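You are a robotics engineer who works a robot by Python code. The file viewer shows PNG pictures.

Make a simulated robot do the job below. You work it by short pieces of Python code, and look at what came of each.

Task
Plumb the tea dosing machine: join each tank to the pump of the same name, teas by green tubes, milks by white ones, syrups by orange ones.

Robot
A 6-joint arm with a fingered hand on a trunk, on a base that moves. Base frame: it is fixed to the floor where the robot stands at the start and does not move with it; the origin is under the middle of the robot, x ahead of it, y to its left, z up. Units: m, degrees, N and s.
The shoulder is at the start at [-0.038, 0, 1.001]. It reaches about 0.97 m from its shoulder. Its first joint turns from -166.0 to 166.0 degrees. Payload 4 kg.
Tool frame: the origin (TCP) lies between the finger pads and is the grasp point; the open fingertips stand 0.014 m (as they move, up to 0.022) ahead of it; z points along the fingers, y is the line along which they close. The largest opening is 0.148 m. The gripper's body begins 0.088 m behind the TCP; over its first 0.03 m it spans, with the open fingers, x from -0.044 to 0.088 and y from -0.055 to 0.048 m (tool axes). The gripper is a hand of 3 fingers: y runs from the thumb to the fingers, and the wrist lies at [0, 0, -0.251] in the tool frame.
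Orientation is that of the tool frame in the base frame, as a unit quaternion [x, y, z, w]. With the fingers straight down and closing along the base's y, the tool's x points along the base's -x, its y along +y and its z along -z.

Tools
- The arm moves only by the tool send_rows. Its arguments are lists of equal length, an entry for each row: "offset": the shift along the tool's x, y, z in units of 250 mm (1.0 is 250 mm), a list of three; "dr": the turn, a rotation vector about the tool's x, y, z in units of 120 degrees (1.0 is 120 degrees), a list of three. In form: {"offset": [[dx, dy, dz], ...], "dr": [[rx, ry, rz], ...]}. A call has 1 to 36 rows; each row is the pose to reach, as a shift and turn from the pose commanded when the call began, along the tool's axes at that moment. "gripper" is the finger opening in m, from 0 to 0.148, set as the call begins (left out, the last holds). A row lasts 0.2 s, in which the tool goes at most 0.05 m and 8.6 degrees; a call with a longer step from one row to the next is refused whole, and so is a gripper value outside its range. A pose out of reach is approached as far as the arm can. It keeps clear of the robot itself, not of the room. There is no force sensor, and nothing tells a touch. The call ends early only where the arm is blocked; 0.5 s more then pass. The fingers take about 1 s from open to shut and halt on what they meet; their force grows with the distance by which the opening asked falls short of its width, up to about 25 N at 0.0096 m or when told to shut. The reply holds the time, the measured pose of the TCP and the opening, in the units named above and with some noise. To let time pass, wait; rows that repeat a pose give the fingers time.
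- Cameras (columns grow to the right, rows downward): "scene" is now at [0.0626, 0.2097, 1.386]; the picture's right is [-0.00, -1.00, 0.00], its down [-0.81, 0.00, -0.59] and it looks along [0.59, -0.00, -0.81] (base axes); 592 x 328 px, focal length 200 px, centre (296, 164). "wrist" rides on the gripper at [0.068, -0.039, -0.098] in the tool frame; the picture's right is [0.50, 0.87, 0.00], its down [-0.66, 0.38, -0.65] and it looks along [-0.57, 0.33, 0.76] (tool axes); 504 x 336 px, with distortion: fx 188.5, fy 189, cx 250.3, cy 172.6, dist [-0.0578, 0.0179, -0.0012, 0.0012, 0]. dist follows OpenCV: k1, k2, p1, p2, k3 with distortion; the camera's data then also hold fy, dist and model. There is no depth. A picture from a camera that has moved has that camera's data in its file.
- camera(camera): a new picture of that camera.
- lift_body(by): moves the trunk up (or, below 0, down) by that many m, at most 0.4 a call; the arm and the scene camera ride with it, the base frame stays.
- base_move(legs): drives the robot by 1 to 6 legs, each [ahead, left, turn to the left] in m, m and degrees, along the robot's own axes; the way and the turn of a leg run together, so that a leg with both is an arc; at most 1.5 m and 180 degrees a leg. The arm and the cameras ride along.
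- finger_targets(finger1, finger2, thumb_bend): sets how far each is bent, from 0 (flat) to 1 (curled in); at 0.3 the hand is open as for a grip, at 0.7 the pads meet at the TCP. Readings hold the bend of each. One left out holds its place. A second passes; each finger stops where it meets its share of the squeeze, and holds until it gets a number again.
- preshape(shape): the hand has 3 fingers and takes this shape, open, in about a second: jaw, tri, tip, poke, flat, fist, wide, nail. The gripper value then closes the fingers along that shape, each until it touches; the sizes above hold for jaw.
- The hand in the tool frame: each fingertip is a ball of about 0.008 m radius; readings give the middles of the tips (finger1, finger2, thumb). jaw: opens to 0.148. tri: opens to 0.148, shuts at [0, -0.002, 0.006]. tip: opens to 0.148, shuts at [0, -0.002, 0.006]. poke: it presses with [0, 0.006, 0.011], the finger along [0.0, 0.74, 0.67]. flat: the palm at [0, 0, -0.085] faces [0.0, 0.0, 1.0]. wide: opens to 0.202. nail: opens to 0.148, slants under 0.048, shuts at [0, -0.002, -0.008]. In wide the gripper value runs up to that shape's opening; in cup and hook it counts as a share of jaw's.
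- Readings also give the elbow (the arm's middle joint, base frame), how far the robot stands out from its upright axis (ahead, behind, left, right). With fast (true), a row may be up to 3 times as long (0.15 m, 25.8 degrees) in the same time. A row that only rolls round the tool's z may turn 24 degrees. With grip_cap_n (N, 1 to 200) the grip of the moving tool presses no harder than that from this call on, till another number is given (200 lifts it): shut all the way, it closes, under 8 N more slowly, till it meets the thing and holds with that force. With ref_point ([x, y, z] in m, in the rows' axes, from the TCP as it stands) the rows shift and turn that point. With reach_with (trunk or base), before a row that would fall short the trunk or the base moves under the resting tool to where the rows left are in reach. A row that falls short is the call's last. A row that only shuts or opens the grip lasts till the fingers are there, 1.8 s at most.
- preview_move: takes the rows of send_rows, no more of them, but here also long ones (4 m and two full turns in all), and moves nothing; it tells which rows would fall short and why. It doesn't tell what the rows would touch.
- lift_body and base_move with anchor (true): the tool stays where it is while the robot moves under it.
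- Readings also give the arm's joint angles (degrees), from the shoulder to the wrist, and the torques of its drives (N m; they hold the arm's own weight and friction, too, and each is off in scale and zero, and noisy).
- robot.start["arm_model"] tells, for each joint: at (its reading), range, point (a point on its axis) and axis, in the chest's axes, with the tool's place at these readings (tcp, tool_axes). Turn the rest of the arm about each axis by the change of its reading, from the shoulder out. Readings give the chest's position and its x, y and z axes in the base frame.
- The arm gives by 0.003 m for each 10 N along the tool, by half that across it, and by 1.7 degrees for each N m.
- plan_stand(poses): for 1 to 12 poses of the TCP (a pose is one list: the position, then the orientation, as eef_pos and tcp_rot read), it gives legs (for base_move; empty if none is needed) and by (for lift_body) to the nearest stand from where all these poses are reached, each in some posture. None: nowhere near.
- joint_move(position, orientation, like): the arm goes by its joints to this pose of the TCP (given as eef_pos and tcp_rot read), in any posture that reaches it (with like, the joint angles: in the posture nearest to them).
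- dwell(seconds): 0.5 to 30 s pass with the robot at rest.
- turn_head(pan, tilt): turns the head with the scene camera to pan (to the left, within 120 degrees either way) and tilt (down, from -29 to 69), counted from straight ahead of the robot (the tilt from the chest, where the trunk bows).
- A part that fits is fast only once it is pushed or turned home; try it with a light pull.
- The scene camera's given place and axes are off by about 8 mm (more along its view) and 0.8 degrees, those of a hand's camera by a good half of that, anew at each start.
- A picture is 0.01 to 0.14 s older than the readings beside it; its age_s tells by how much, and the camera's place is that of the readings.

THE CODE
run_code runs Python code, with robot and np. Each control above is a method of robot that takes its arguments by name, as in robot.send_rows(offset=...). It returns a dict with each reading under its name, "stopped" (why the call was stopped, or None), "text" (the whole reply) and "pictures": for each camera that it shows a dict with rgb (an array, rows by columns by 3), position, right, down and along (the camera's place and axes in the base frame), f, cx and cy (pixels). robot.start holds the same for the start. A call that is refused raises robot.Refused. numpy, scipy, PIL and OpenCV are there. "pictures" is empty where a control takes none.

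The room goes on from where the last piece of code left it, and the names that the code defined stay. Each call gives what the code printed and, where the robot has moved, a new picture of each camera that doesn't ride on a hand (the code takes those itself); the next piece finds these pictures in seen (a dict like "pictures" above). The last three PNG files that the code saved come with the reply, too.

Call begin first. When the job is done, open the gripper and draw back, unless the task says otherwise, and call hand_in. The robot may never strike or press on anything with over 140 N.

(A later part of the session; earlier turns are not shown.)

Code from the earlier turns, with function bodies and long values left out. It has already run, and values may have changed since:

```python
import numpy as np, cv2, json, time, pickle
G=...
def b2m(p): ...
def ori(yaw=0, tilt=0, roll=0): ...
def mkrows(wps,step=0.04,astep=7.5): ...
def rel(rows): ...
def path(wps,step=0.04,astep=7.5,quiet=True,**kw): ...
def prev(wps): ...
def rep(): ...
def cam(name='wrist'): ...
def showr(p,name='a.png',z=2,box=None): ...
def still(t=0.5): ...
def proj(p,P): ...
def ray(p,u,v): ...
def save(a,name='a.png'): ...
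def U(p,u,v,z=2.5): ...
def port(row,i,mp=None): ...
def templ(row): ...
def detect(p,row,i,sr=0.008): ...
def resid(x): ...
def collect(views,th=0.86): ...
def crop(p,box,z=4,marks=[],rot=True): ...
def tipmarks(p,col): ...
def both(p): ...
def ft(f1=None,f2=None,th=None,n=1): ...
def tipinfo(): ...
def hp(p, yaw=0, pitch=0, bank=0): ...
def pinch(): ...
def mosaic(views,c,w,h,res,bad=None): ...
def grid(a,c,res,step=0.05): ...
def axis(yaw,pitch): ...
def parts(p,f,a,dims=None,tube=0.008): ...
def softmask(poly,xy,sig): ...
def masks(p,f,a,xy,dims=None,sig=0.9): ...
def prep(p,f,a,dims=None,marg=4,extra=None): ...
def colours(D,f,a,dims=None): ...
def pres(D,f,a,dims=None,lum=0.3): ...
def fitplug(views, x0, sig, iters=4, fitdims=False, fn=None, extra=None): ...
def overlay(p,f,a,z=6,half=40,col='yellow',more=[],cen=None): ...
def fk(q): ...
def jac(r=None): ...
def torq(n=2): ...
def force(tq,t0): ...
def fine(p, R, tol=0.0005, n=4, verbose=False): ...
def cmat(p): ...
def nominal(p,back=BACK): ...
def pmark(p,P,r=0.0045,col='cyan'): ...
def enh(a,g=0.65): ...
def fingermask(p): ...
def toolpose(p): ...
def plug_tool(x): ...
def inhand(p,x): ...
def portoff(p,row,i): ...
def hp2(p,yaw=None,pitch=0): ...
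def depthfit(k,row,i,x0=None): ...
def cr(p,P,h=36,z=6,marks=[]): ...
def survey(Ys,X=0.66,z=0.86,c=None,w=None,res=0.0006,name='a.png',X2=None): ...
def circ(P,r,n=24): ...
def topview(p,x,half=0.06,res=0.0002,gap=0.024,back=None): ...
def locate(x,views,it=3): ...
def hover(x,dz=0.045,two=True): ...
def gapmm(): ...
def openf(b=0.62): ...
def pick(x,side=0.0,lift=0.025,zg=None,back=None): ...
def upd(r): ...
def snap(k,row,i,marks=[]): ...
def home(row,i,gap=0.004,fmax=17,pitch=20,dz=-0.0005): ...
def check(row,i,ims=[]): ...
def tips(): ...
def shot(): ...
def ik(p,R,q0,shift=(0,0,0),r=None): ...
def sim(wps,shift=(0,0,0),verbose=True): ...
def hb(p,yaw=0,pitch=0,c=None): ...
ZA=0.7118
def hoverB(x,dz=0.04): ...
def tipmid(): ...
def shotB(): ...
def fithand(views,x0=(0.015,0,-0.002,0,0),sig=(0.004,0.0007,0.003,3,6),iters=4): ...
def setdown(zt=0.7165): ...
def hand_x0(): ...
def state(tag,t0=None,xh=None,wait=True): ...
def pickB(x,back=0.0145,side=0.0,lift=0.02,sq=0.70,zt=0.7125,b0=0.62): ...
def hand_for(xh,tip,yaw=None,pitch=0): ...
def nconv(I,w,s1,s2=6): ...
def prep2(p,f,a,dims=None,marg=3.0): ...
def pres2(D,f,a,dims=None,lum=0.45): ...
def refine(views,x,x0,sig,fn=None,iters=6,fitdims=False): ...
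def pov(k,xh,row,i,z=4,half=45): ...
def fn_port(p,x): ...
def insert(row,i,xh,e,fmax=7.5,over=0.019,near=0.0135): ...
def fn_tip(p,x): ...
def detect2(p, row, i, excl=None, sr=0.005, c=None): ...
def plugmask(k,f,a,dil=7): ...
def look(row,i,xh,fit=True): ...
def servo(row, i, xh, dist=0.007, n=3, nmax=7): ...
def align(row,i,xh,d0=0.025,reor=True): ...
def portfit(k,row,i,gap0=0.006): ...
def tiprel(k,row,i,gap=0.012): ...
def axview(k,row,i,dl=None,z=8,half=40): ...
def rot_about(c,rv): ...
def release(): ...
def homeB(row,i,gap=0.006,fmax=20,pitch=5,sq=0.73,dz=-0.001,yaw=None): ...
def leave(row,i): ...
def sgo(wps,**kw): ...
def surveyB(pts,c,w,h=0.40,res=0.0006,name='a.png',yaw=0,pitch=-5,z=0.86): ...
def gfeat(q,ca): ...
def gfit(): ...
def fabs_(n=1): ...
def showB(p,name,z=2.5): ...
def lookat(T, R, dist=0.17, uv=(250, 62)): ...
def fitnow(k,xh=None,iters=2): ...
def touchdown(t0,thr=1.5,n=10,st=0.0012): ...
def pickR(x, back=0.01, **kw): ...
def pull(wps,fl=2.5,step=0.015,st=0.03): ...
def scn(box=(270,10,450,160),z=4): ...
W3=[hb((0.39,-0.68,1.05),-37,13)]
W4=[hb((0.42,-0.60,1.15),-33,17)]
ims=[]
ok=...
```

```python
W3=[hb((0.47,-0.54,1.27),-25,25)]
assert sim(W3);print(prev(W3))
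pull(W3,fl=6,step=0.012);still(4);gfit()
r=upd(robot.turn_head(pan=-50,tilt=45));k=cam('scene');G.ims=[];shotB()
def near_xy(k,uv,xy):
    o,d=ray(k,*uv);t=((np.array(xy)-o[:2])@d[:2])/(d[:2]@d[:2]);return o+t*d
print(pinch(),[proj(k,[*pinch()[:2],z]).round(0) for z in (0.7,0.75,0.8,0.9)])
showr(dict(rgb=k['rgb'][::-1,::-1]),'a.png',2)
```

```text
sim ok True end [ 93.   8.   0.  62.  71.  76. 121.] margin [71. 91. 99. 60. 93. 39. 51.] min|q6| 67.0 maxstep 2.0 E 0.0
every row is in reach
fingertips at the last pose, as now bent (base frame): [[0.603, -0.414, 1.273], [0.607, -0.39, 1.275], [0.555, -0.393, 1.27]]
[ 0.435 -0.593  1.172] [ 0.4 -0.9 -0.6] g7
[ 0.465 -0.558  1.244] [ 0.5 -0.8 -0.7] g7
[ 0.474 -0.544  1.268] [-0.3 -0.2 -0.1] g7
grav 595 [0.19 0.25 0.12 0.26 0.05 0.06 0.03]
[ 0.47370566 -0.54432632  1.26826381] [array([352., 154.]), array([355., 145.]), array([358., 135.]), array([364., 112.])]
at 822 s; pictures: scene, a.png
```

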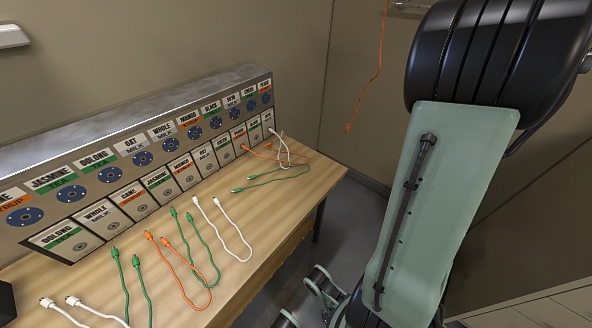

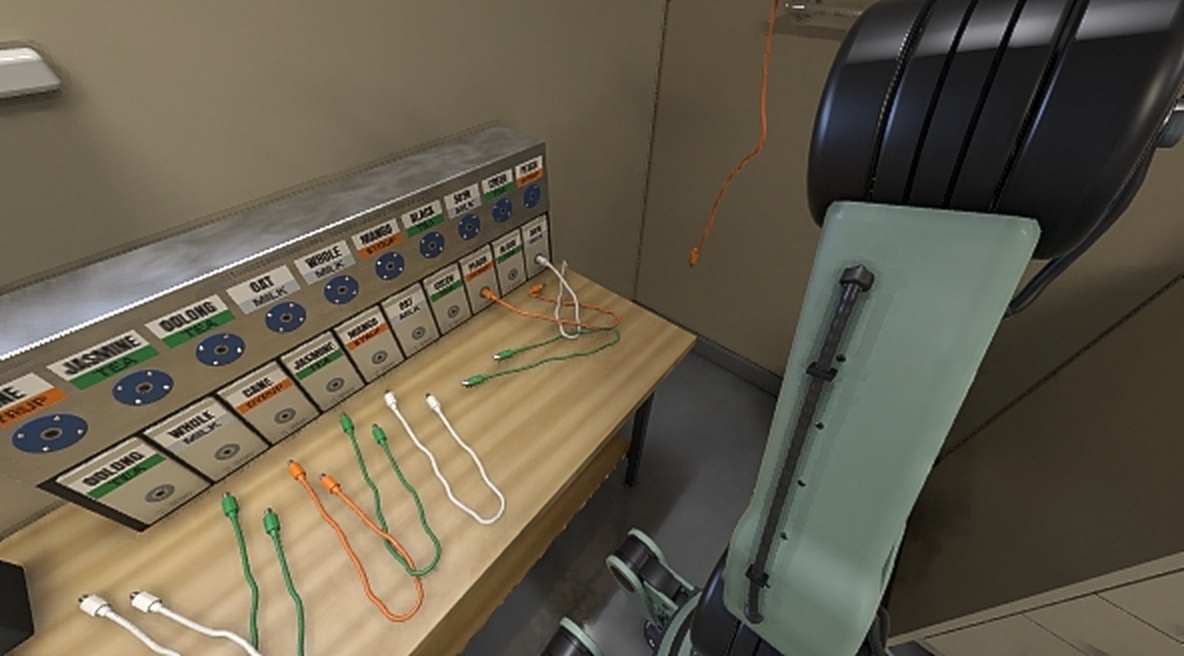

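```python
W1=[hb((0.52,-0.30,1.27),10,15),hb((0.52,-0.09,1.25),45,10)]
W2=[hb((0.52,-0.09,1.185),45,10),hb((0.51,-0.17,1.10),40,5),hb((0.505,-0.27,0.96),30,0),hb((0.51,-0.35,0.83),20,0),hb((0.52,-0.39,0.75),15,0)]
print(sim(W1+W2));print(prev(W1+W2))
```

```text
sim ok False end [ 64.  19.   0. 116.  70.  56.  52.] margin [71. 63. 99. 30. 91.  1. 50.] min|q6| 56.0 maxstep 4.0 E 0.0
False
would fall short: row 3, 4, 5, 6, 7 (row 3: the arm would meet the robot's body; short by 0.024 m and 0.0 degrees; another posture of the arm reaches the last pose; with reach_with the robot looks for a place from which the rows are in reach)
fingertips at the last pose, as now bent (base frame): [[0.618, -0.249, 0.752], [0.605, -0.228, 0.754], [0.57, -0.262, 0.771]]
at 826 s; pictures: scene
```

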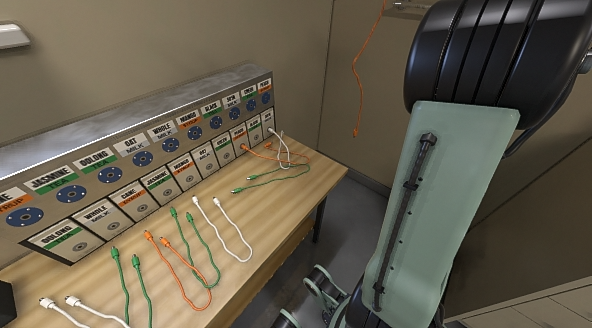

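```python
def okpath(W):
    if not sim(W,verbose=False): return False
    rows=mkrows(W,0.06,14)[:36];off,dr=rel(rows);t=robot.preview_move(offset=off,dr=dr)['text']
    if not t.startswith('every'): print(t[:150]);return False
    return True
for yw,pt,X in [(10,0,0.56),(20,-5,0.56),(0,0,0.58),(30,-10,0.55)]:
    W1=[hb((X,-0.32,1.25),0,10),hb((X,-0.12,1.22),yw,pt+10)]
    W2=[hb((X,-0.12,1.175),yw,pt+5),hb((X-0.02,-0.2,1.08),yw,pt-5),hb((0.53,-0.29,0.95),yw,pt-10),hb((0.52,-0.36,0.83),15,-5),hb((0.52,-0.40,0.75),15,0)]
    o=okpath(W1+W2);print(yw,pt,X,o)
    if o: break
```

```text
would fall short: row 7, 8, 9, 10, 11, 12, 13, 14, 15, 16, 17, 18, 19, 20 (row 7: the arm would meet the robot's body; short by 0.037 m and 2.0 degree
10 0 0.56 False
would fall short: row 8, 9, 10, 11 (row 8: the arm would meet the robot's body; short by 0.026 m and 3.0 degrees; another posture of the arm reaches t
20 -5 0.56 False
would fall short: row 8, 9, 10, 11, 12, 13, 14, 15, 16, 17, 18, 19, 20, 21 (row 8: the arm would meet the robot's body; short by 0.036 m and 0.0 degre
0 0 0.58 False
30 -10 0.55 True
at 827 s; pictures: scene
```

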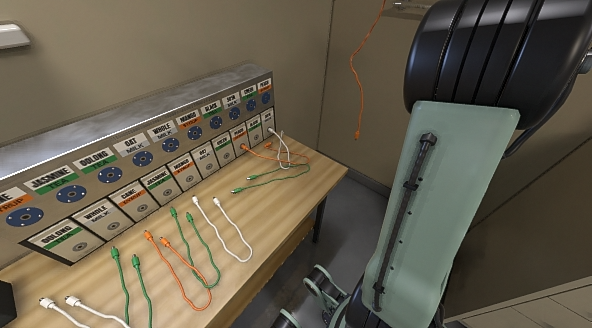

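```python
path(W1,step=0.012);still(4);print(gapmm())
k=cam('scene');save(enh(crop(k,(150,100,400,300),4.5,[(proj(k,[pinch()[0],pinch()[1],z]),1.5,'cyan') for z in (0.705,0.75,0.8)],rot=False),0.8));showB(cam(),'b.png',2)
```

```text
7.265639900935454
at 840 s; pictures: scene, a.png, b.png
```

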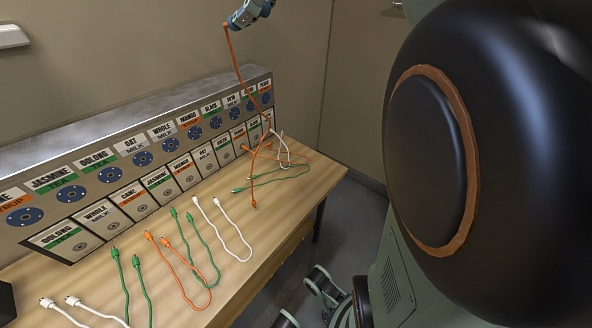

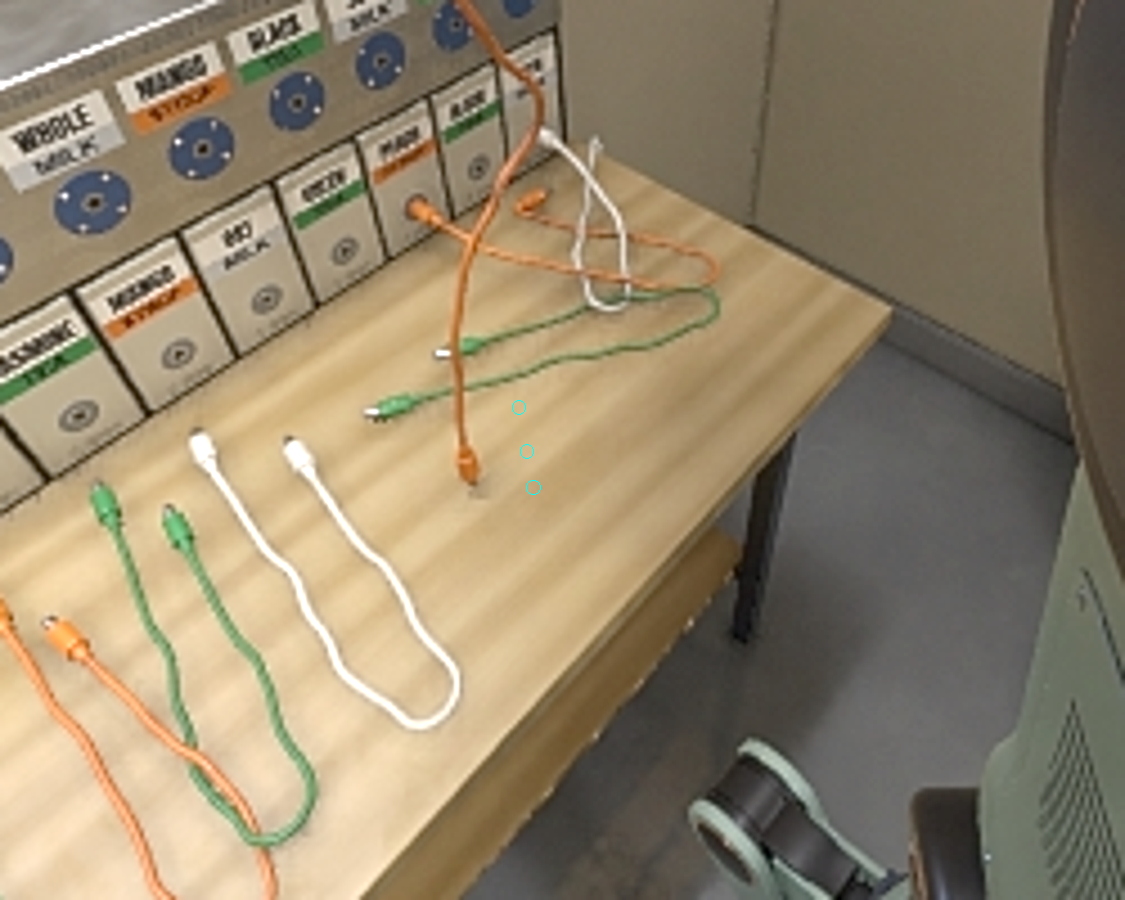

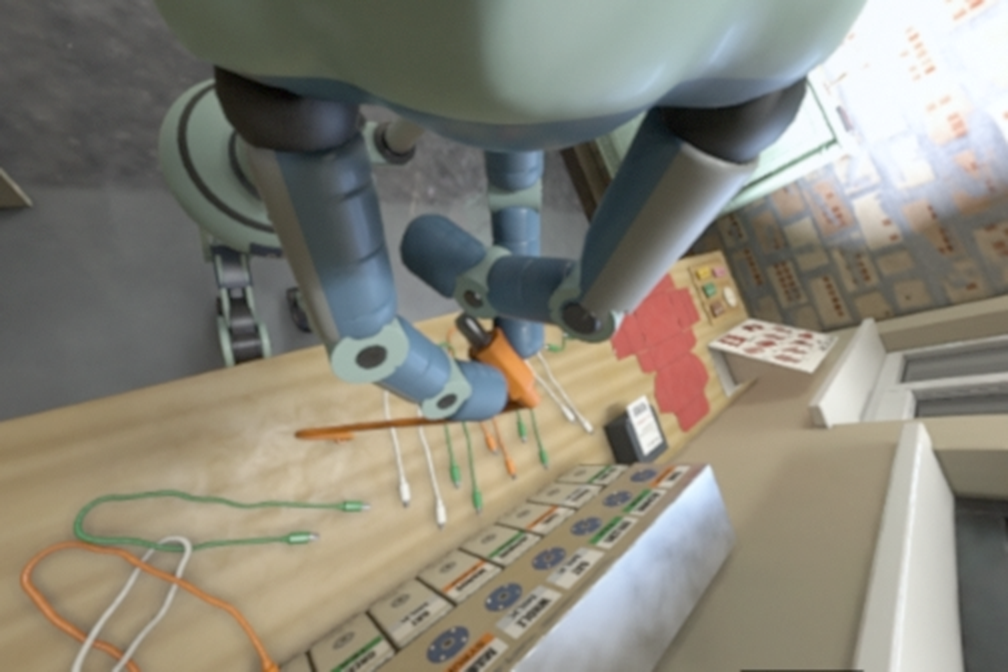

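```python
for yw,pt in [(35,-15),(45,-15),(40,-25),(55,-20)]:
    W2=[hb((0.53,-0.16,1.19),yw,pt+5),hb((0.495,-0.24,1.08),yw,pt),hb((0.475,-0.33,0.98),yw,pt),hb((0.47,-0.41,0.88),yw-10,pt),hb((0.51,-0.42,0.80),20,-10),hb((0.525,-0.36,0.75),10,-5)]
    o=okpath(W2);print(yw,pt,o)
    if o: break
if o:
    path(W2,step=0.015);still(1);print(gapmm())
    r=upd(robot.turn_head(pan=-25,tilt=65));save(scn((270,10,470,170),5));showB(cam(),'b.png',2)
```

```text
35 -15 True
7.265639900935454
at 852 s; pictures: scene, a.png, b.png
```

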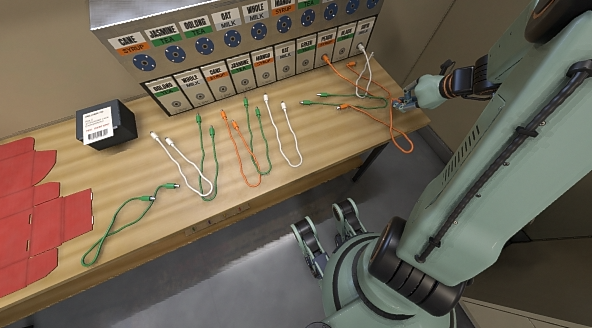

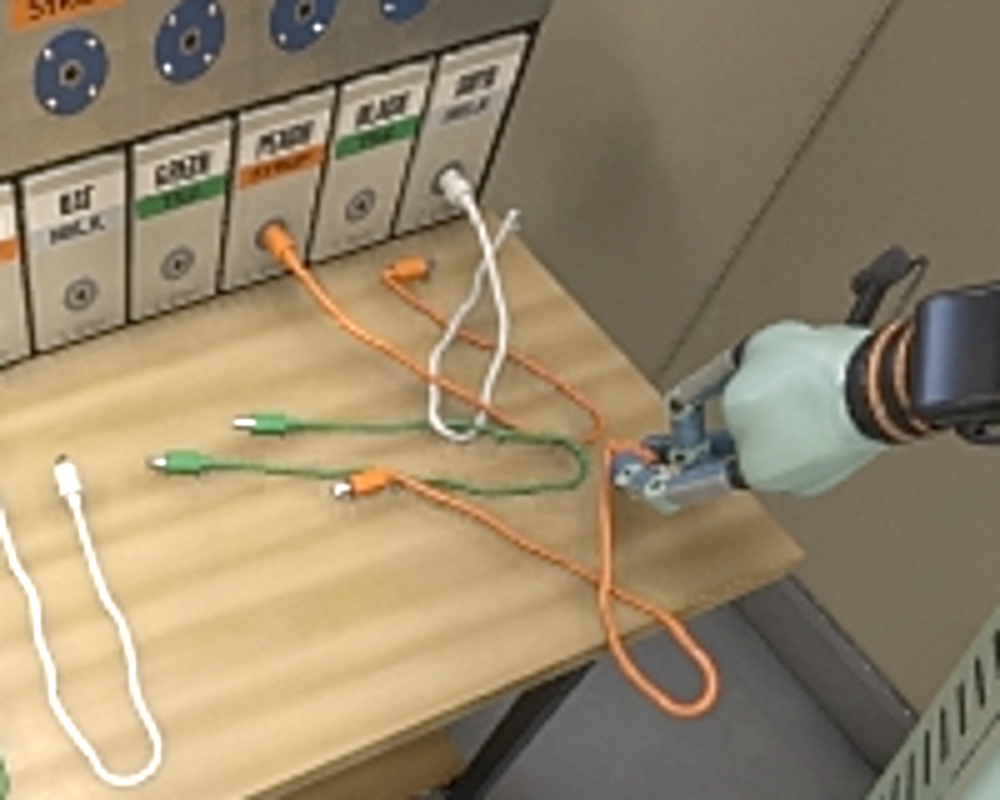

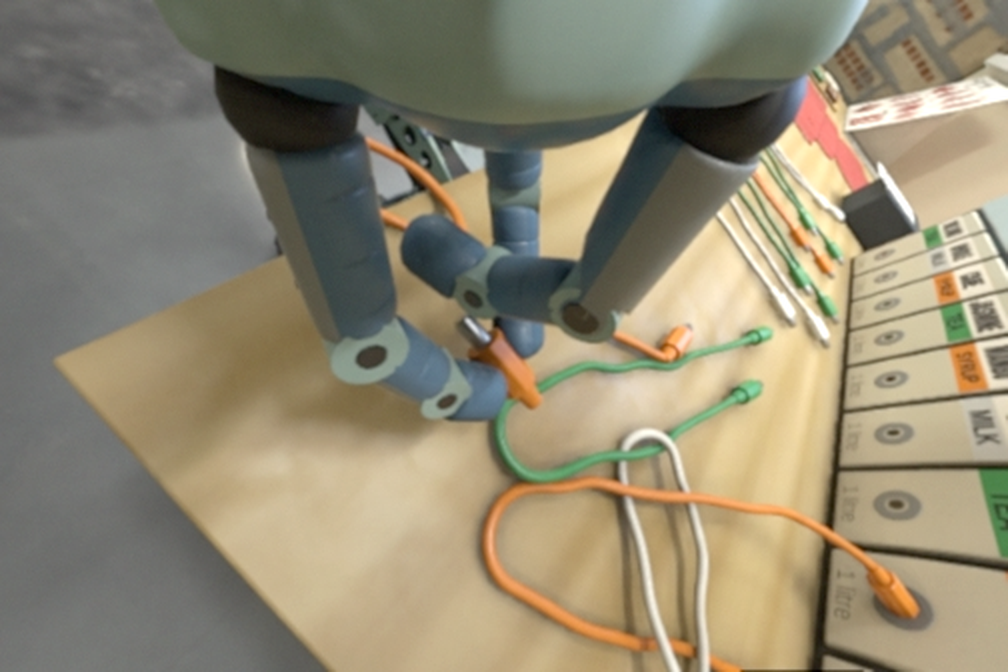

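```python
for yw,pt in [(45,-10),(55,-15),(70,-15)]:
    W2=[hb((0.545,-0.26,0.76),yw,pt),hb((0.565,-0.14,0.75),yw,pt),hb((0.59,-0.07,0.74),yw,pt)]
    o=okpath(W2);print(yw,pt,o)
    if o: break
if o:
    path(W2,step=0.015);still(1);print(gapmm())
    save(scn((270,30,470,190),5));showB(cam(),'b.png',2)
```

```text
45 -10 True
7.265639900935454
at 857 s; pictures: scene, a.png, b.png
```

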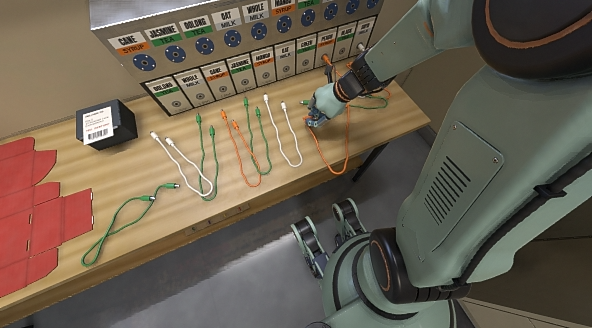

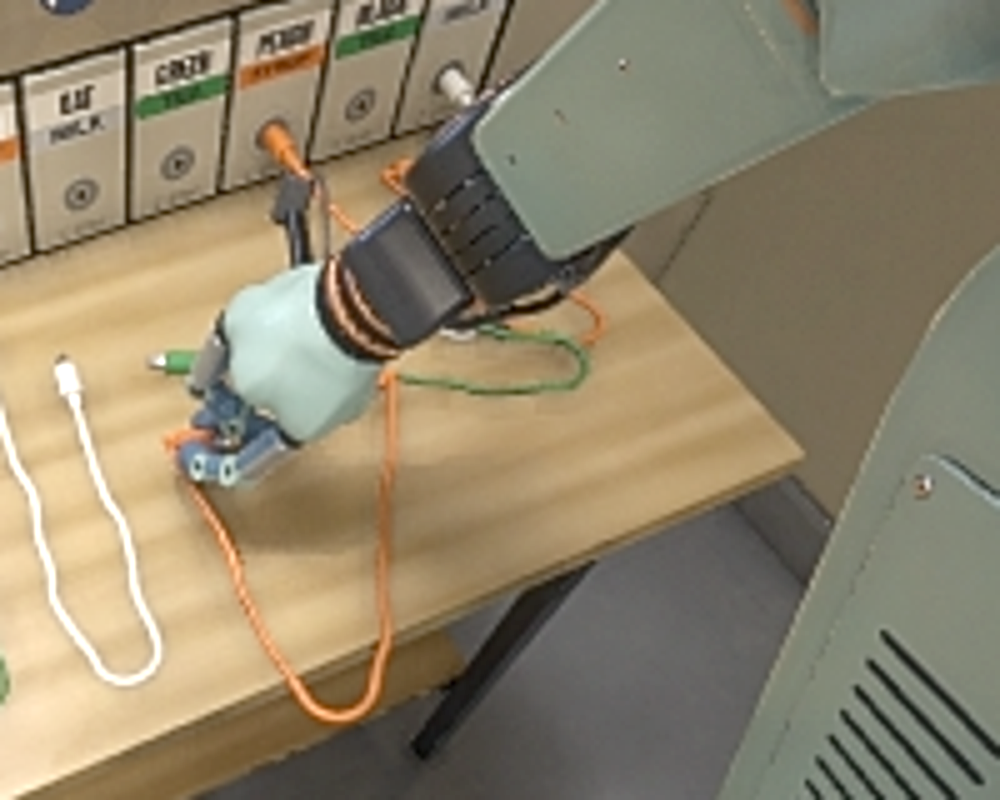

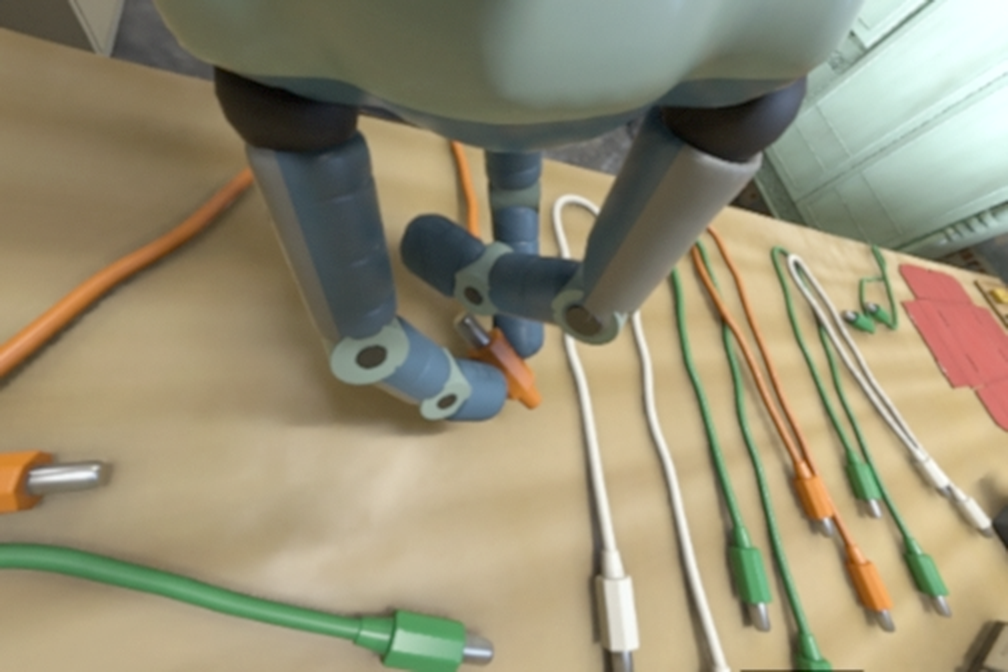

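```python
W2=[hb((0.60,-0.07,0.745),100,-15),hb((0.61,-0.07,0.745),150,-15),hb((0.63,-0.075,0.745),205,-15)]
o=okpath(W2);print(o,sim(W2))
if o:
    path(W2,step=0.015);still(1);print(gapmm())
    save(scn((270,30,470,190),5));showB(cam(),'b.png',2)
```

```text
sim ok True end [ -1.  24.   0.  86. -10.  79. -19.] margin [144.  86.  99.  18. 105.  34. 104.] min|q6| 38.0 maxstep 3.0 E 0.0002
True True
7.265639900935454
at 864 s; pictures: scene, a.png, b.png
```

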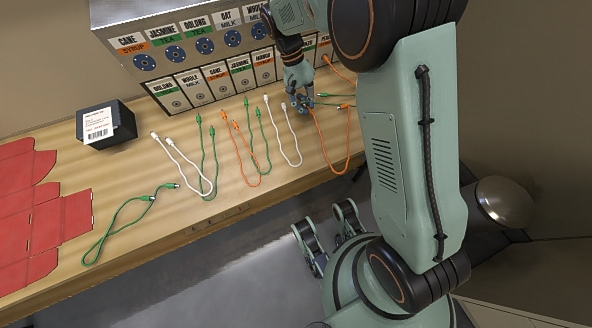

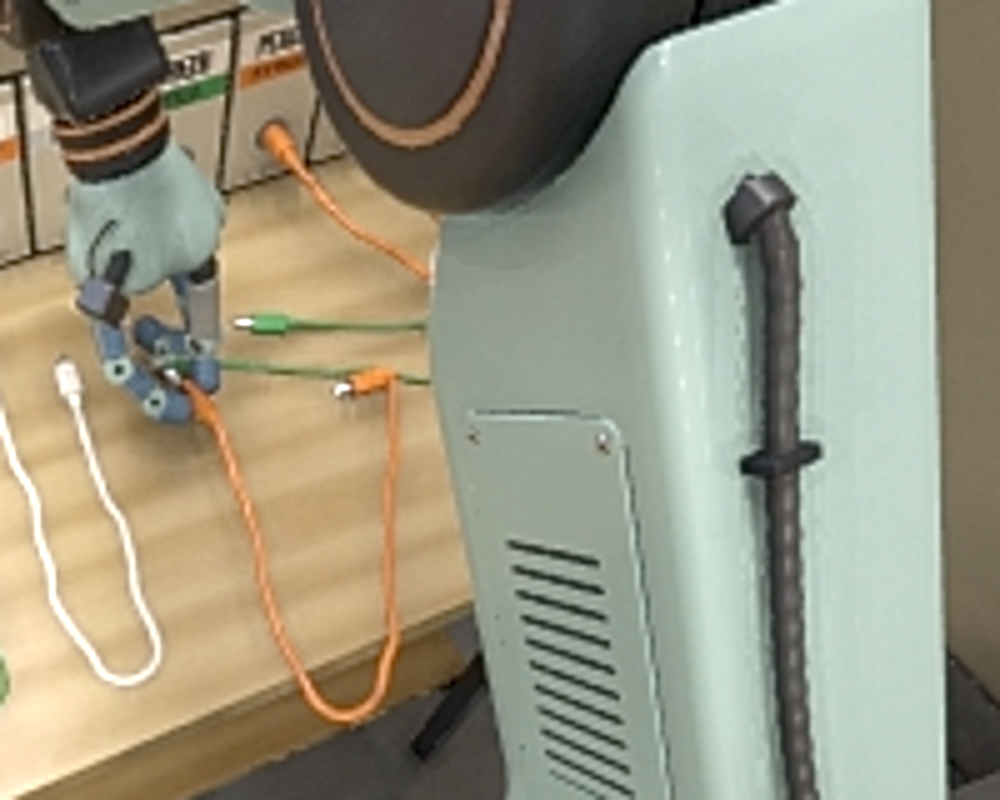

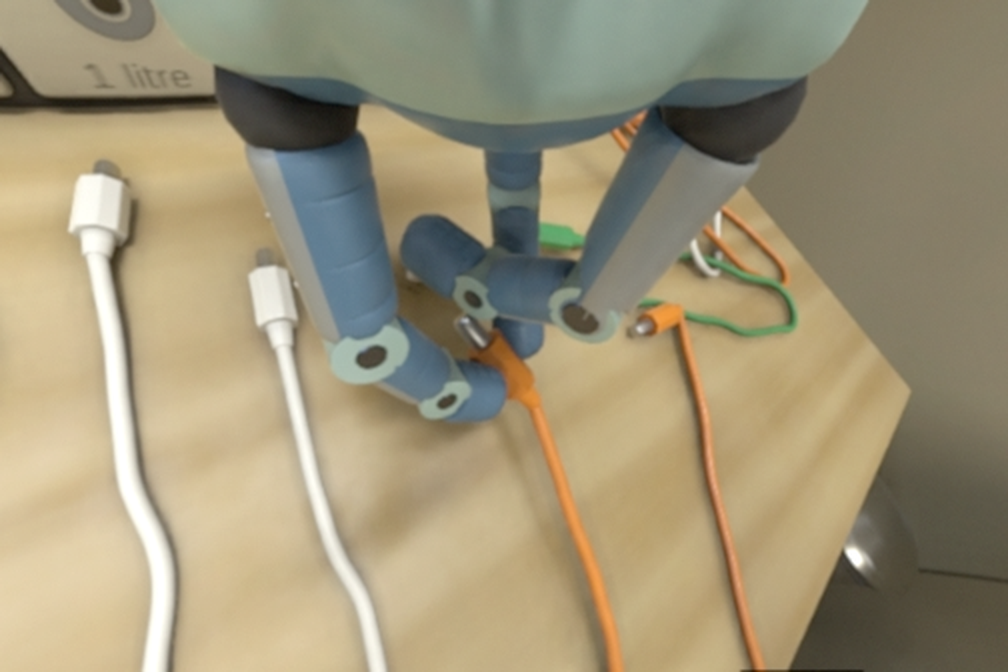

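```python
sgo([hb((0.618,-0.06,0.738),200,-10)],step=0.01)
setdown(0.718);G.yaw0=0
sgo([hb((0.62,-0.1,0.83),150,-15),hb((0.63,-0.2,0.85),80,-15),hb((0.66,-0.3,0.86),20,-15)])
def topsurvey(Ts,c,w,h,res=0.0005,R=None,dist=0.26,name='a.png'):
    vs=[]
    for T in Ts:
        p_,R_=lookat((T[0],T[1],ZA),ori(0,12,-90) if R is None else R,dist,(250,66));sgo([(p_,R_)]);still();vs.append(cam())
    save(grid(enh(mosaic(vs,c,w,h,res),0.8),c,res),name);G.sv=vs;return vs
sv=topsurvey([(0.66,-0.42),(0.74,-0.42),(0.74,-0.30),(0.66,-0.28),(0.68,-0.16)],(0.68,-0.29,ZA),0.48,0.32,0.0004)
```

```text
at 886 s; pictures: scene, a.png
```

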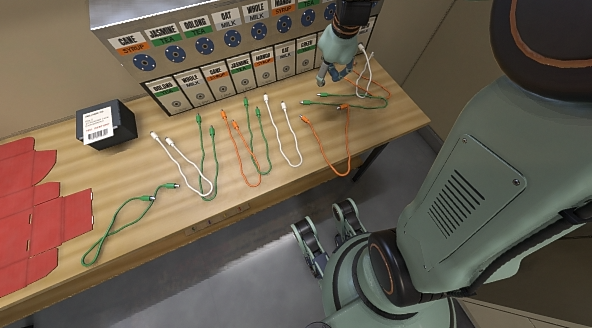

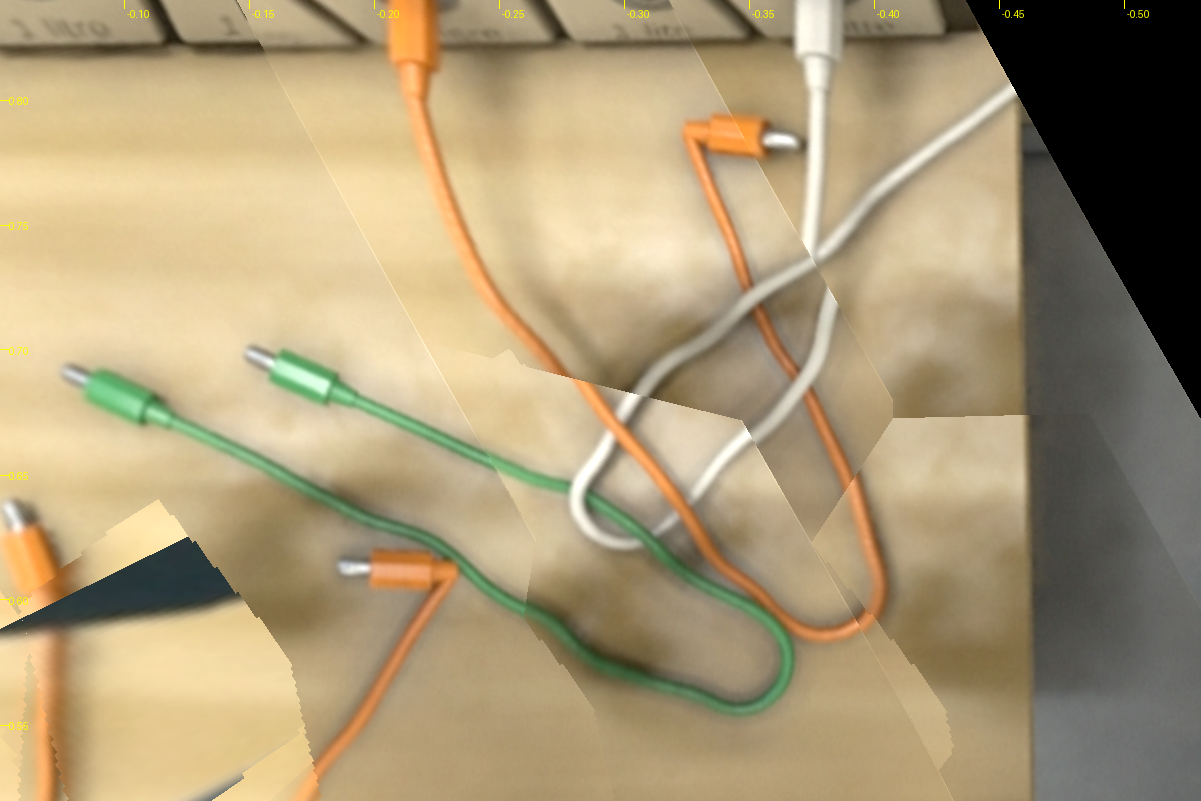

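```python
lib17=r'''
def firm(xh,seq=(0.72,0.75)):
    for b in seq:
        ft(b,b,None,2);xh=state('sq %.2f'%b,None,xh)
    print(tipinfo());save(np.hstack(G.ims[-4:]));return xh
def findB(x,dz=0.045,name='b.png'):
    hv=hoverB(x,dz);x=locate(x,hv);x=refine(hv,x,x,[.004,.004,.0003,8,0.3],iters=3);print('plug',x.round(4),round(G.fit['cost'],2))
    tv=cv2.resize(topview(hv[0],x,gap=0.024,back=0.0145+0.006),(480,480))
    save(np.hstack([tv]+[enh(overlay(p,x[:3],axis(*x[3:]),4,60)) for p in hv]),name);G.hv=hv
    return x
'''
exec(lib17);open('lib17.py','w').write(lib17)
x=np.array([0.688,-0.087,ZA,66,0])
sgo([hb((0.66,-0.14,0.82),60)])
x=findB(x)
xh=pickB(x,back=0.0145,lift=0.009);xh=firm(xh)
```

```text
plug [ 0.685  -0.0887  0.7115 64.7071 -0.2544] 1.13
down 0.7124 [ 0.6781 -0.1041  0.7145] [ 0.4 -0.2  4. ]
shut r [15.9 14.9 27.7] z [  8.1   8.3 -37.9] gap 12.0 mid [0.4 6.4 8.2] bend [0.65, 0.66, 1.0] [ 0.1 -0.4  3.6]
up plug [18.5 -0.3 -2.3] [-0.7 -5.2] tips [ 1.8 -0.8 -0.2] rel z -2.0 gap 11.1 [ 0.  -0.1 -0.4] cost 0.86
sq 0.72 plug [17.8  1.1 -0.3] [ 0.9 -3.3] tips [1.4 0.5 1.8] rel z -2.1 gap 10.6  cost 0.78
sq 0.75 plug [18.8  1.5  1.4] [ 1.2 -1. ] tips [2.7 0.1 4.7] rel z -3.2 gap 8.9  cost 0.83
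r [12.6 13.  28.7] z [  6.7   7.6 -38.7] gap 8.9 mid [-0.1  3.   7.2] bend [0.67, 0.66, 1.0]
at 909 s; pictures: scene, b.png, a.png
```

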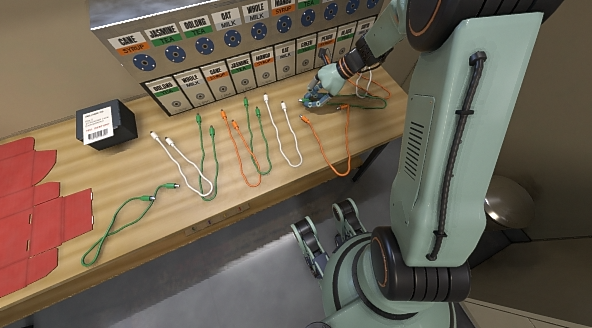

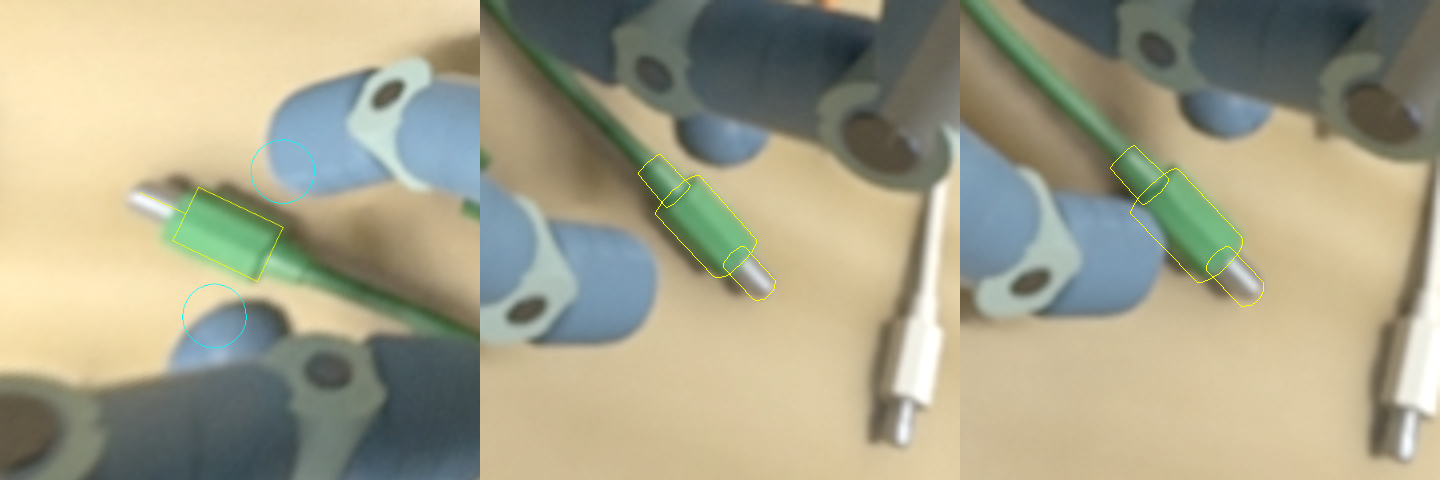

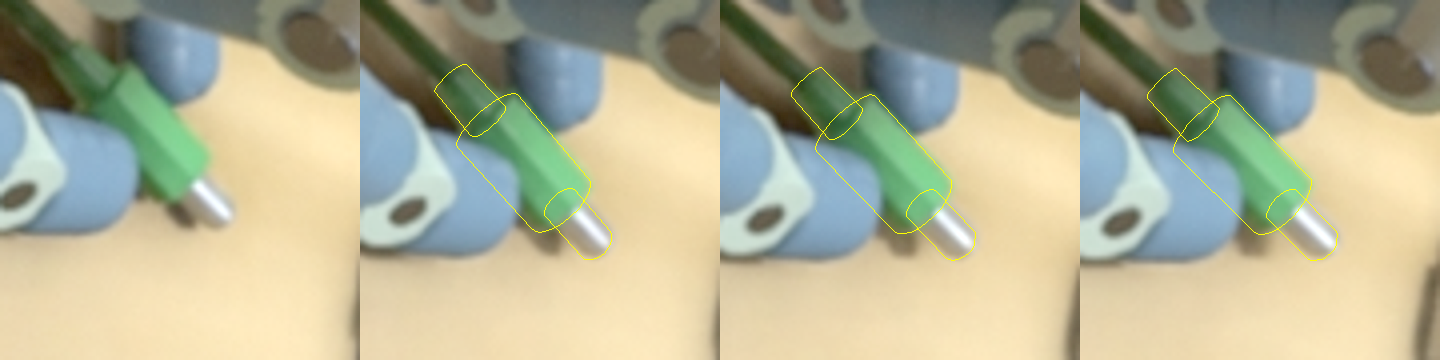

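```python
W1=[hb((0.665,-0.13,0.80),55),hb((0.61,-0.26,0.89),30),hb((0.55,-0.42,0.88),5)];W2=[hb((0.50,-0.56,0.82),-15)]
assert okpath(W1+W2)
ims=[]
ok=pull(W1,fl=3);ims.append(scn((290,20,450,180),4.5))
if ok: ok=pull(W2,fl=3,step=0.012)
ims.append(scn((290,20,450,180),4.5));save(np.hstack(ims));G.ims=[];xh=state('h',None,xh);save(G.ims[-1],'b.png')
```

```text
[ 0.674 -0.112  0.749] [-0.4 -0.1  0.1] g9
[ 0.656 -0.154  0.816] [-0.5 -0.2  0.8] g9
[ 0.627 -0.219  0.859] [-0.   0.4  0.1] g9
[ 0.6   -0.289  0.889] [0.7 0.4 0.3] g9
[ 0.571 -0.369  0.883] [ 0.4 -0.1 -0.3] g9
[ 0.552 -0.422  0.881] [0.4 0.  0.2] g9
[ 0.545 -0.446  0.869] [-0.9  0.3  1.3] g9
[ 0.518 -0.517  0.839] [-0.3  0.3  0.4] g9
[ 0.503 -0.563  0.818] [-0.4  0.3  0.6] g9
h plug [12.7  0.8  7.1] [ 2.6 11.8] tips [2.5 0.6 4. ] rel z 3.2 gap 9.0  cost 0.67
at 928 s; pictures: scene, a.png, b.png
```

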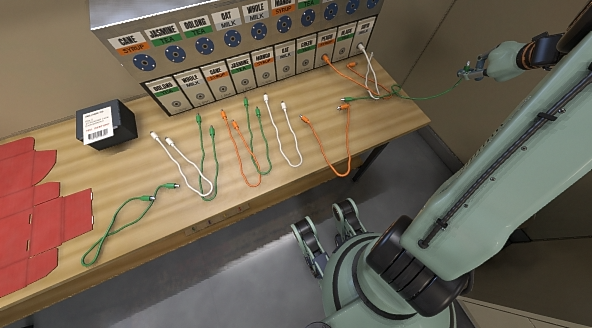

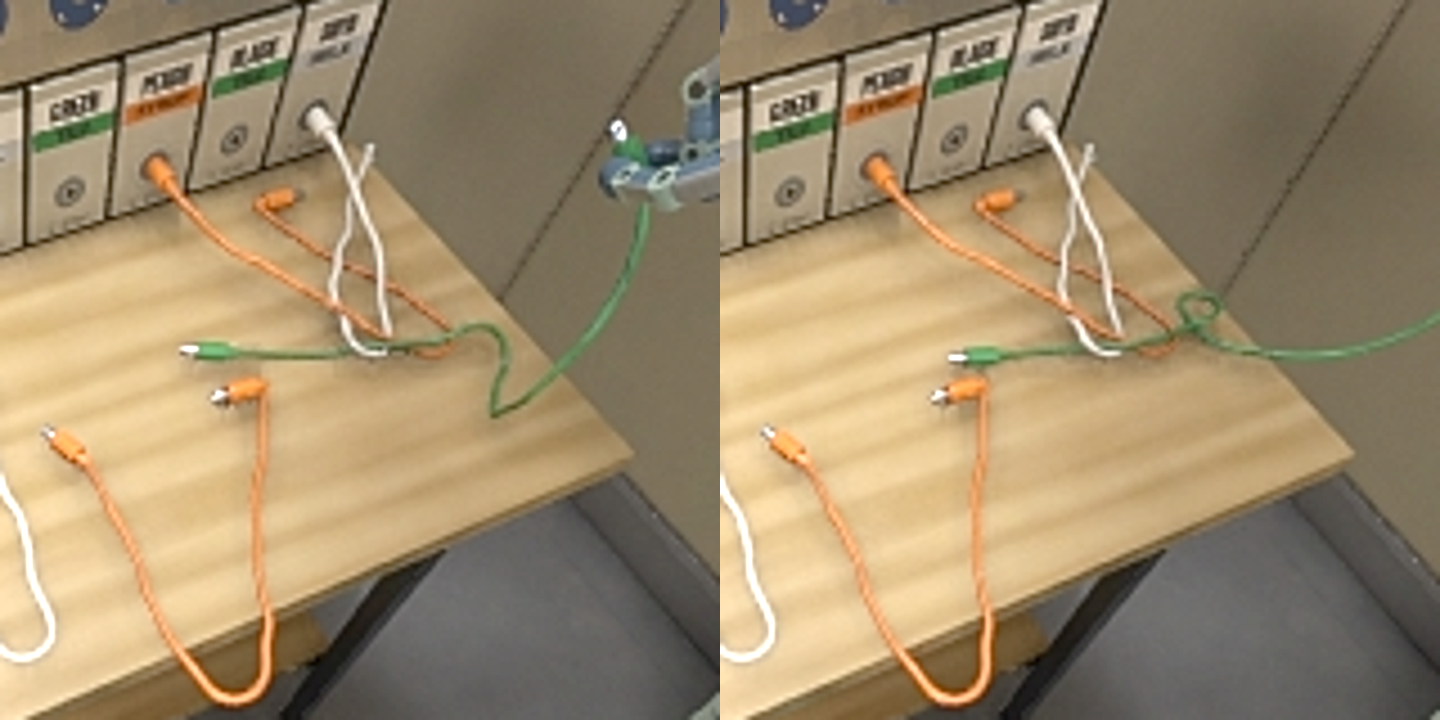

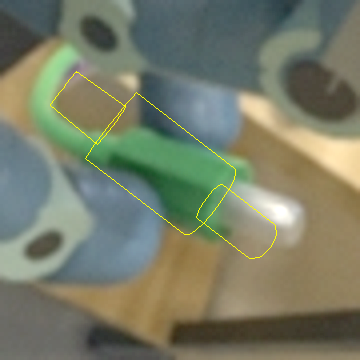

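```python
W1=[hb((0.47,-0.64,0.80),-25)];W2=[hb((0.44,-0.70,0.80),-35)]
assert okpath(W1+W2)
ims=[]
ok=pull(W1,fl=3,step=0.01);ims.append(scn((320,40,470,160),4.8))
if ok: ok=pull(W2,fl=3,step=0.01)
ims.append(scn((320,40,470,160),4.8));save(np.hstack(ims));G.ims=[];shotB();save(G.ims[-1],'b.png')
```

```text
[ 0.493 -0.589  0.812] [0.  0.3 0.5] g9
[ 0.474 -0.642  0.8  ] [-0.6  1.   0.8] g8
[ 0.463 -0.662  0.799] [-0.1  0.1 -0.1] g8
[ 0.443 -0.702  0.799] [-0.2  0.  -0.2] g8
at 938 s; pictures: scene, a.png, b.png
```

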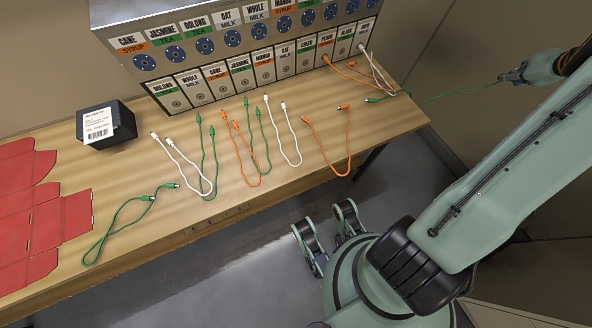

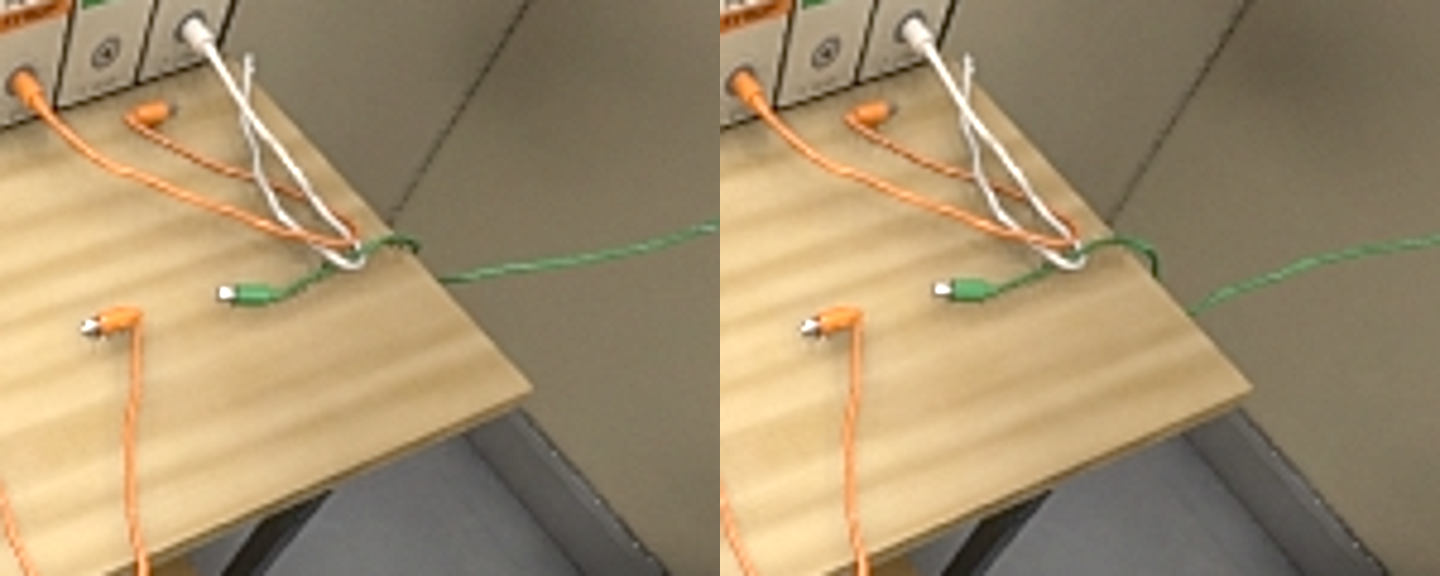

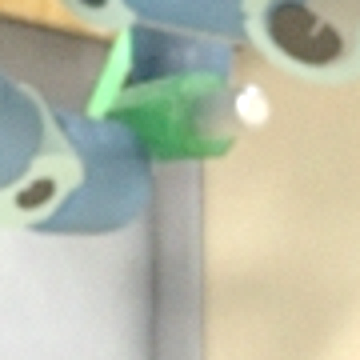

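```python
W1=[hb((0.40,-0.76,0.83),-42)];W2=[hb((0.37,-0.80,0.87),-47,5)]
assert okpath(W1+W2)
ims=[]
ok=pull(W1,fl=3,step=0.01,st=0.02);ims.append(scn((340,50,470,150),5.5))
if ok: ok=pull(W2,fl=3,step=0.01,st=0.02)
ims.append(scn((340,50,470,150),5.5));save(np.hstack(ims));G.ims=[];shotB();save(G.ims[-1],'b.png');rep()
```

```text
[ 0.434 -0.719  0.806] [-0.2  0.3  0.3] g8
[ 0.403 -0.763  0.827] [-0.2  0.6 -0.3] g8
[ 0.403 -0.763  0.827] [-0.2  0.6 -0.3] g8
[ 0.396 -0.774  0.838] [-0.3  0.5 -0.2] g8
[ 0.374 -0.804  0.868] [-0.2  0.7 -0.2] g8
[ 0.374 -0.804  0.868] [-0.2  0.7 -0.2] g8
t 948.5 p [ 0.3758 -0.8058  0.8783] err [ 4.5 -4.4 -2.1] aerr [0.3 0.3 0.5] w 0.0392 q [85.5, 44.0, 0.0, 59.3, 54.2, 47.2, 117.8]
at 949 s; pictures: scene, a.png, b.png
```

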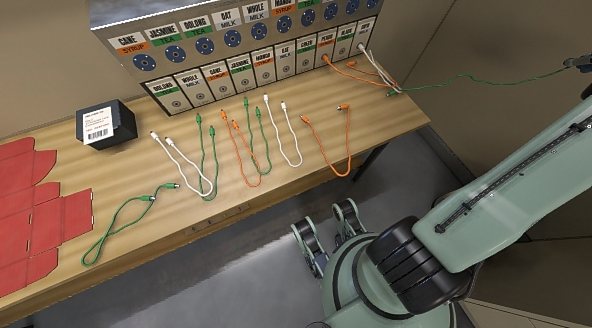

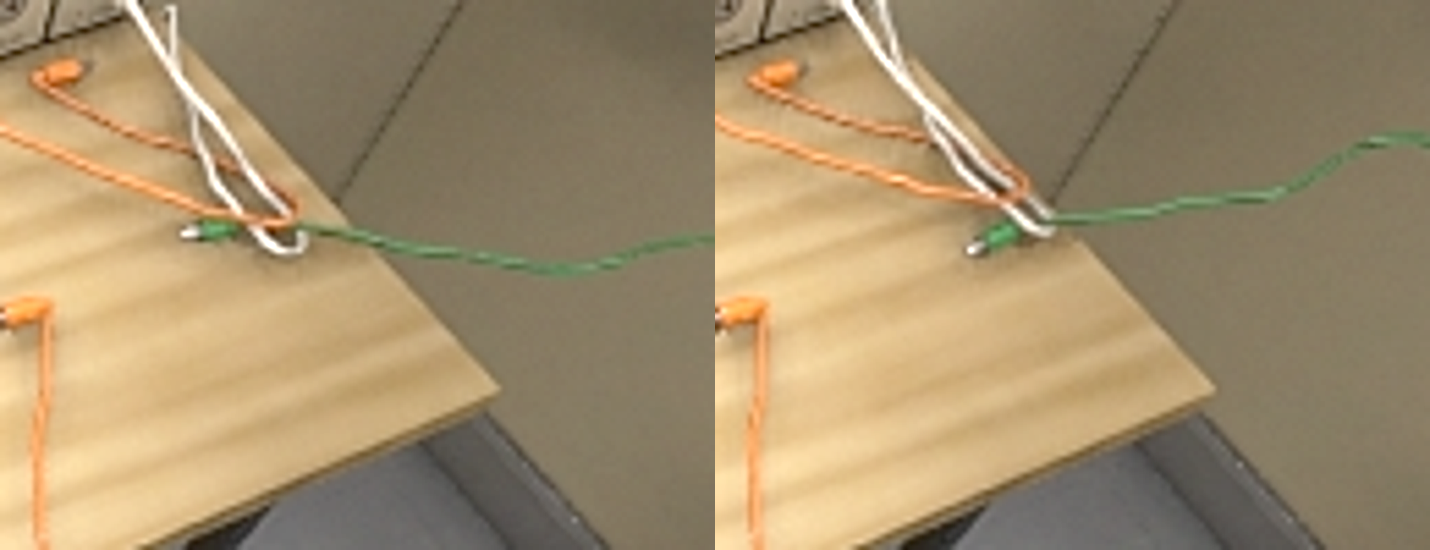

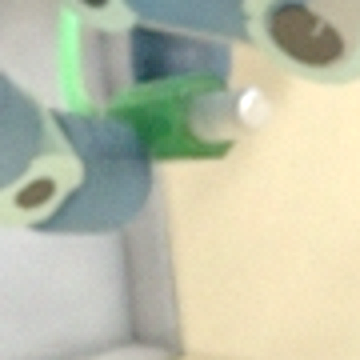

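```python
W1=[hb((0.33,-0.74,0.96),-50,10)];W2=[hb((0.32,-0.69,1.05),-50,12)]
assert okpath(W1+W2)
ims=[]
ok=pull(W1,fl=3,step=0.01,st=0.02);ims.append(scn((340,40,470,140),5.5))
if ok: ok=pull(W2,fl=3,step=0.01,st=0.02)
ims.append(scn((340,40,470,140),5.5));save(np.hstack(ims));G.ims=[];shotB();save(G.ims[-1],'b.png');rep()
```

```text
[ 0.367 -0.793  0.881] [-0.1  0.3  0.2] g8
[ 0.347 -0.766  0.928] [ 0.1  0.2 -0.7] g8
[ 0.334 -0.744  0.958] [ 0.  -0.2 -0.4] g8
[ 0.334 -0.735  0.972] [-0.   0.3  0. ] g8
[ 0.328 -0.713  1.018] [ 0.3 -0.1  0.2] g8
[ 0.325 -0.696  1.05 ] [ 0.6 -0.1 -0.2] g8
t 960.5 p [ 0.3252 -0.6961  1.0608] err [ 4.8 -5.6  0.3] aerr [0.3 0.3 0.1] w 0.0392 q [94.8, 18.1, 0.0, 78.8, 59.0, 53.2, 116.1]
at 961 s; pictures: scene, a.png, b.png
```

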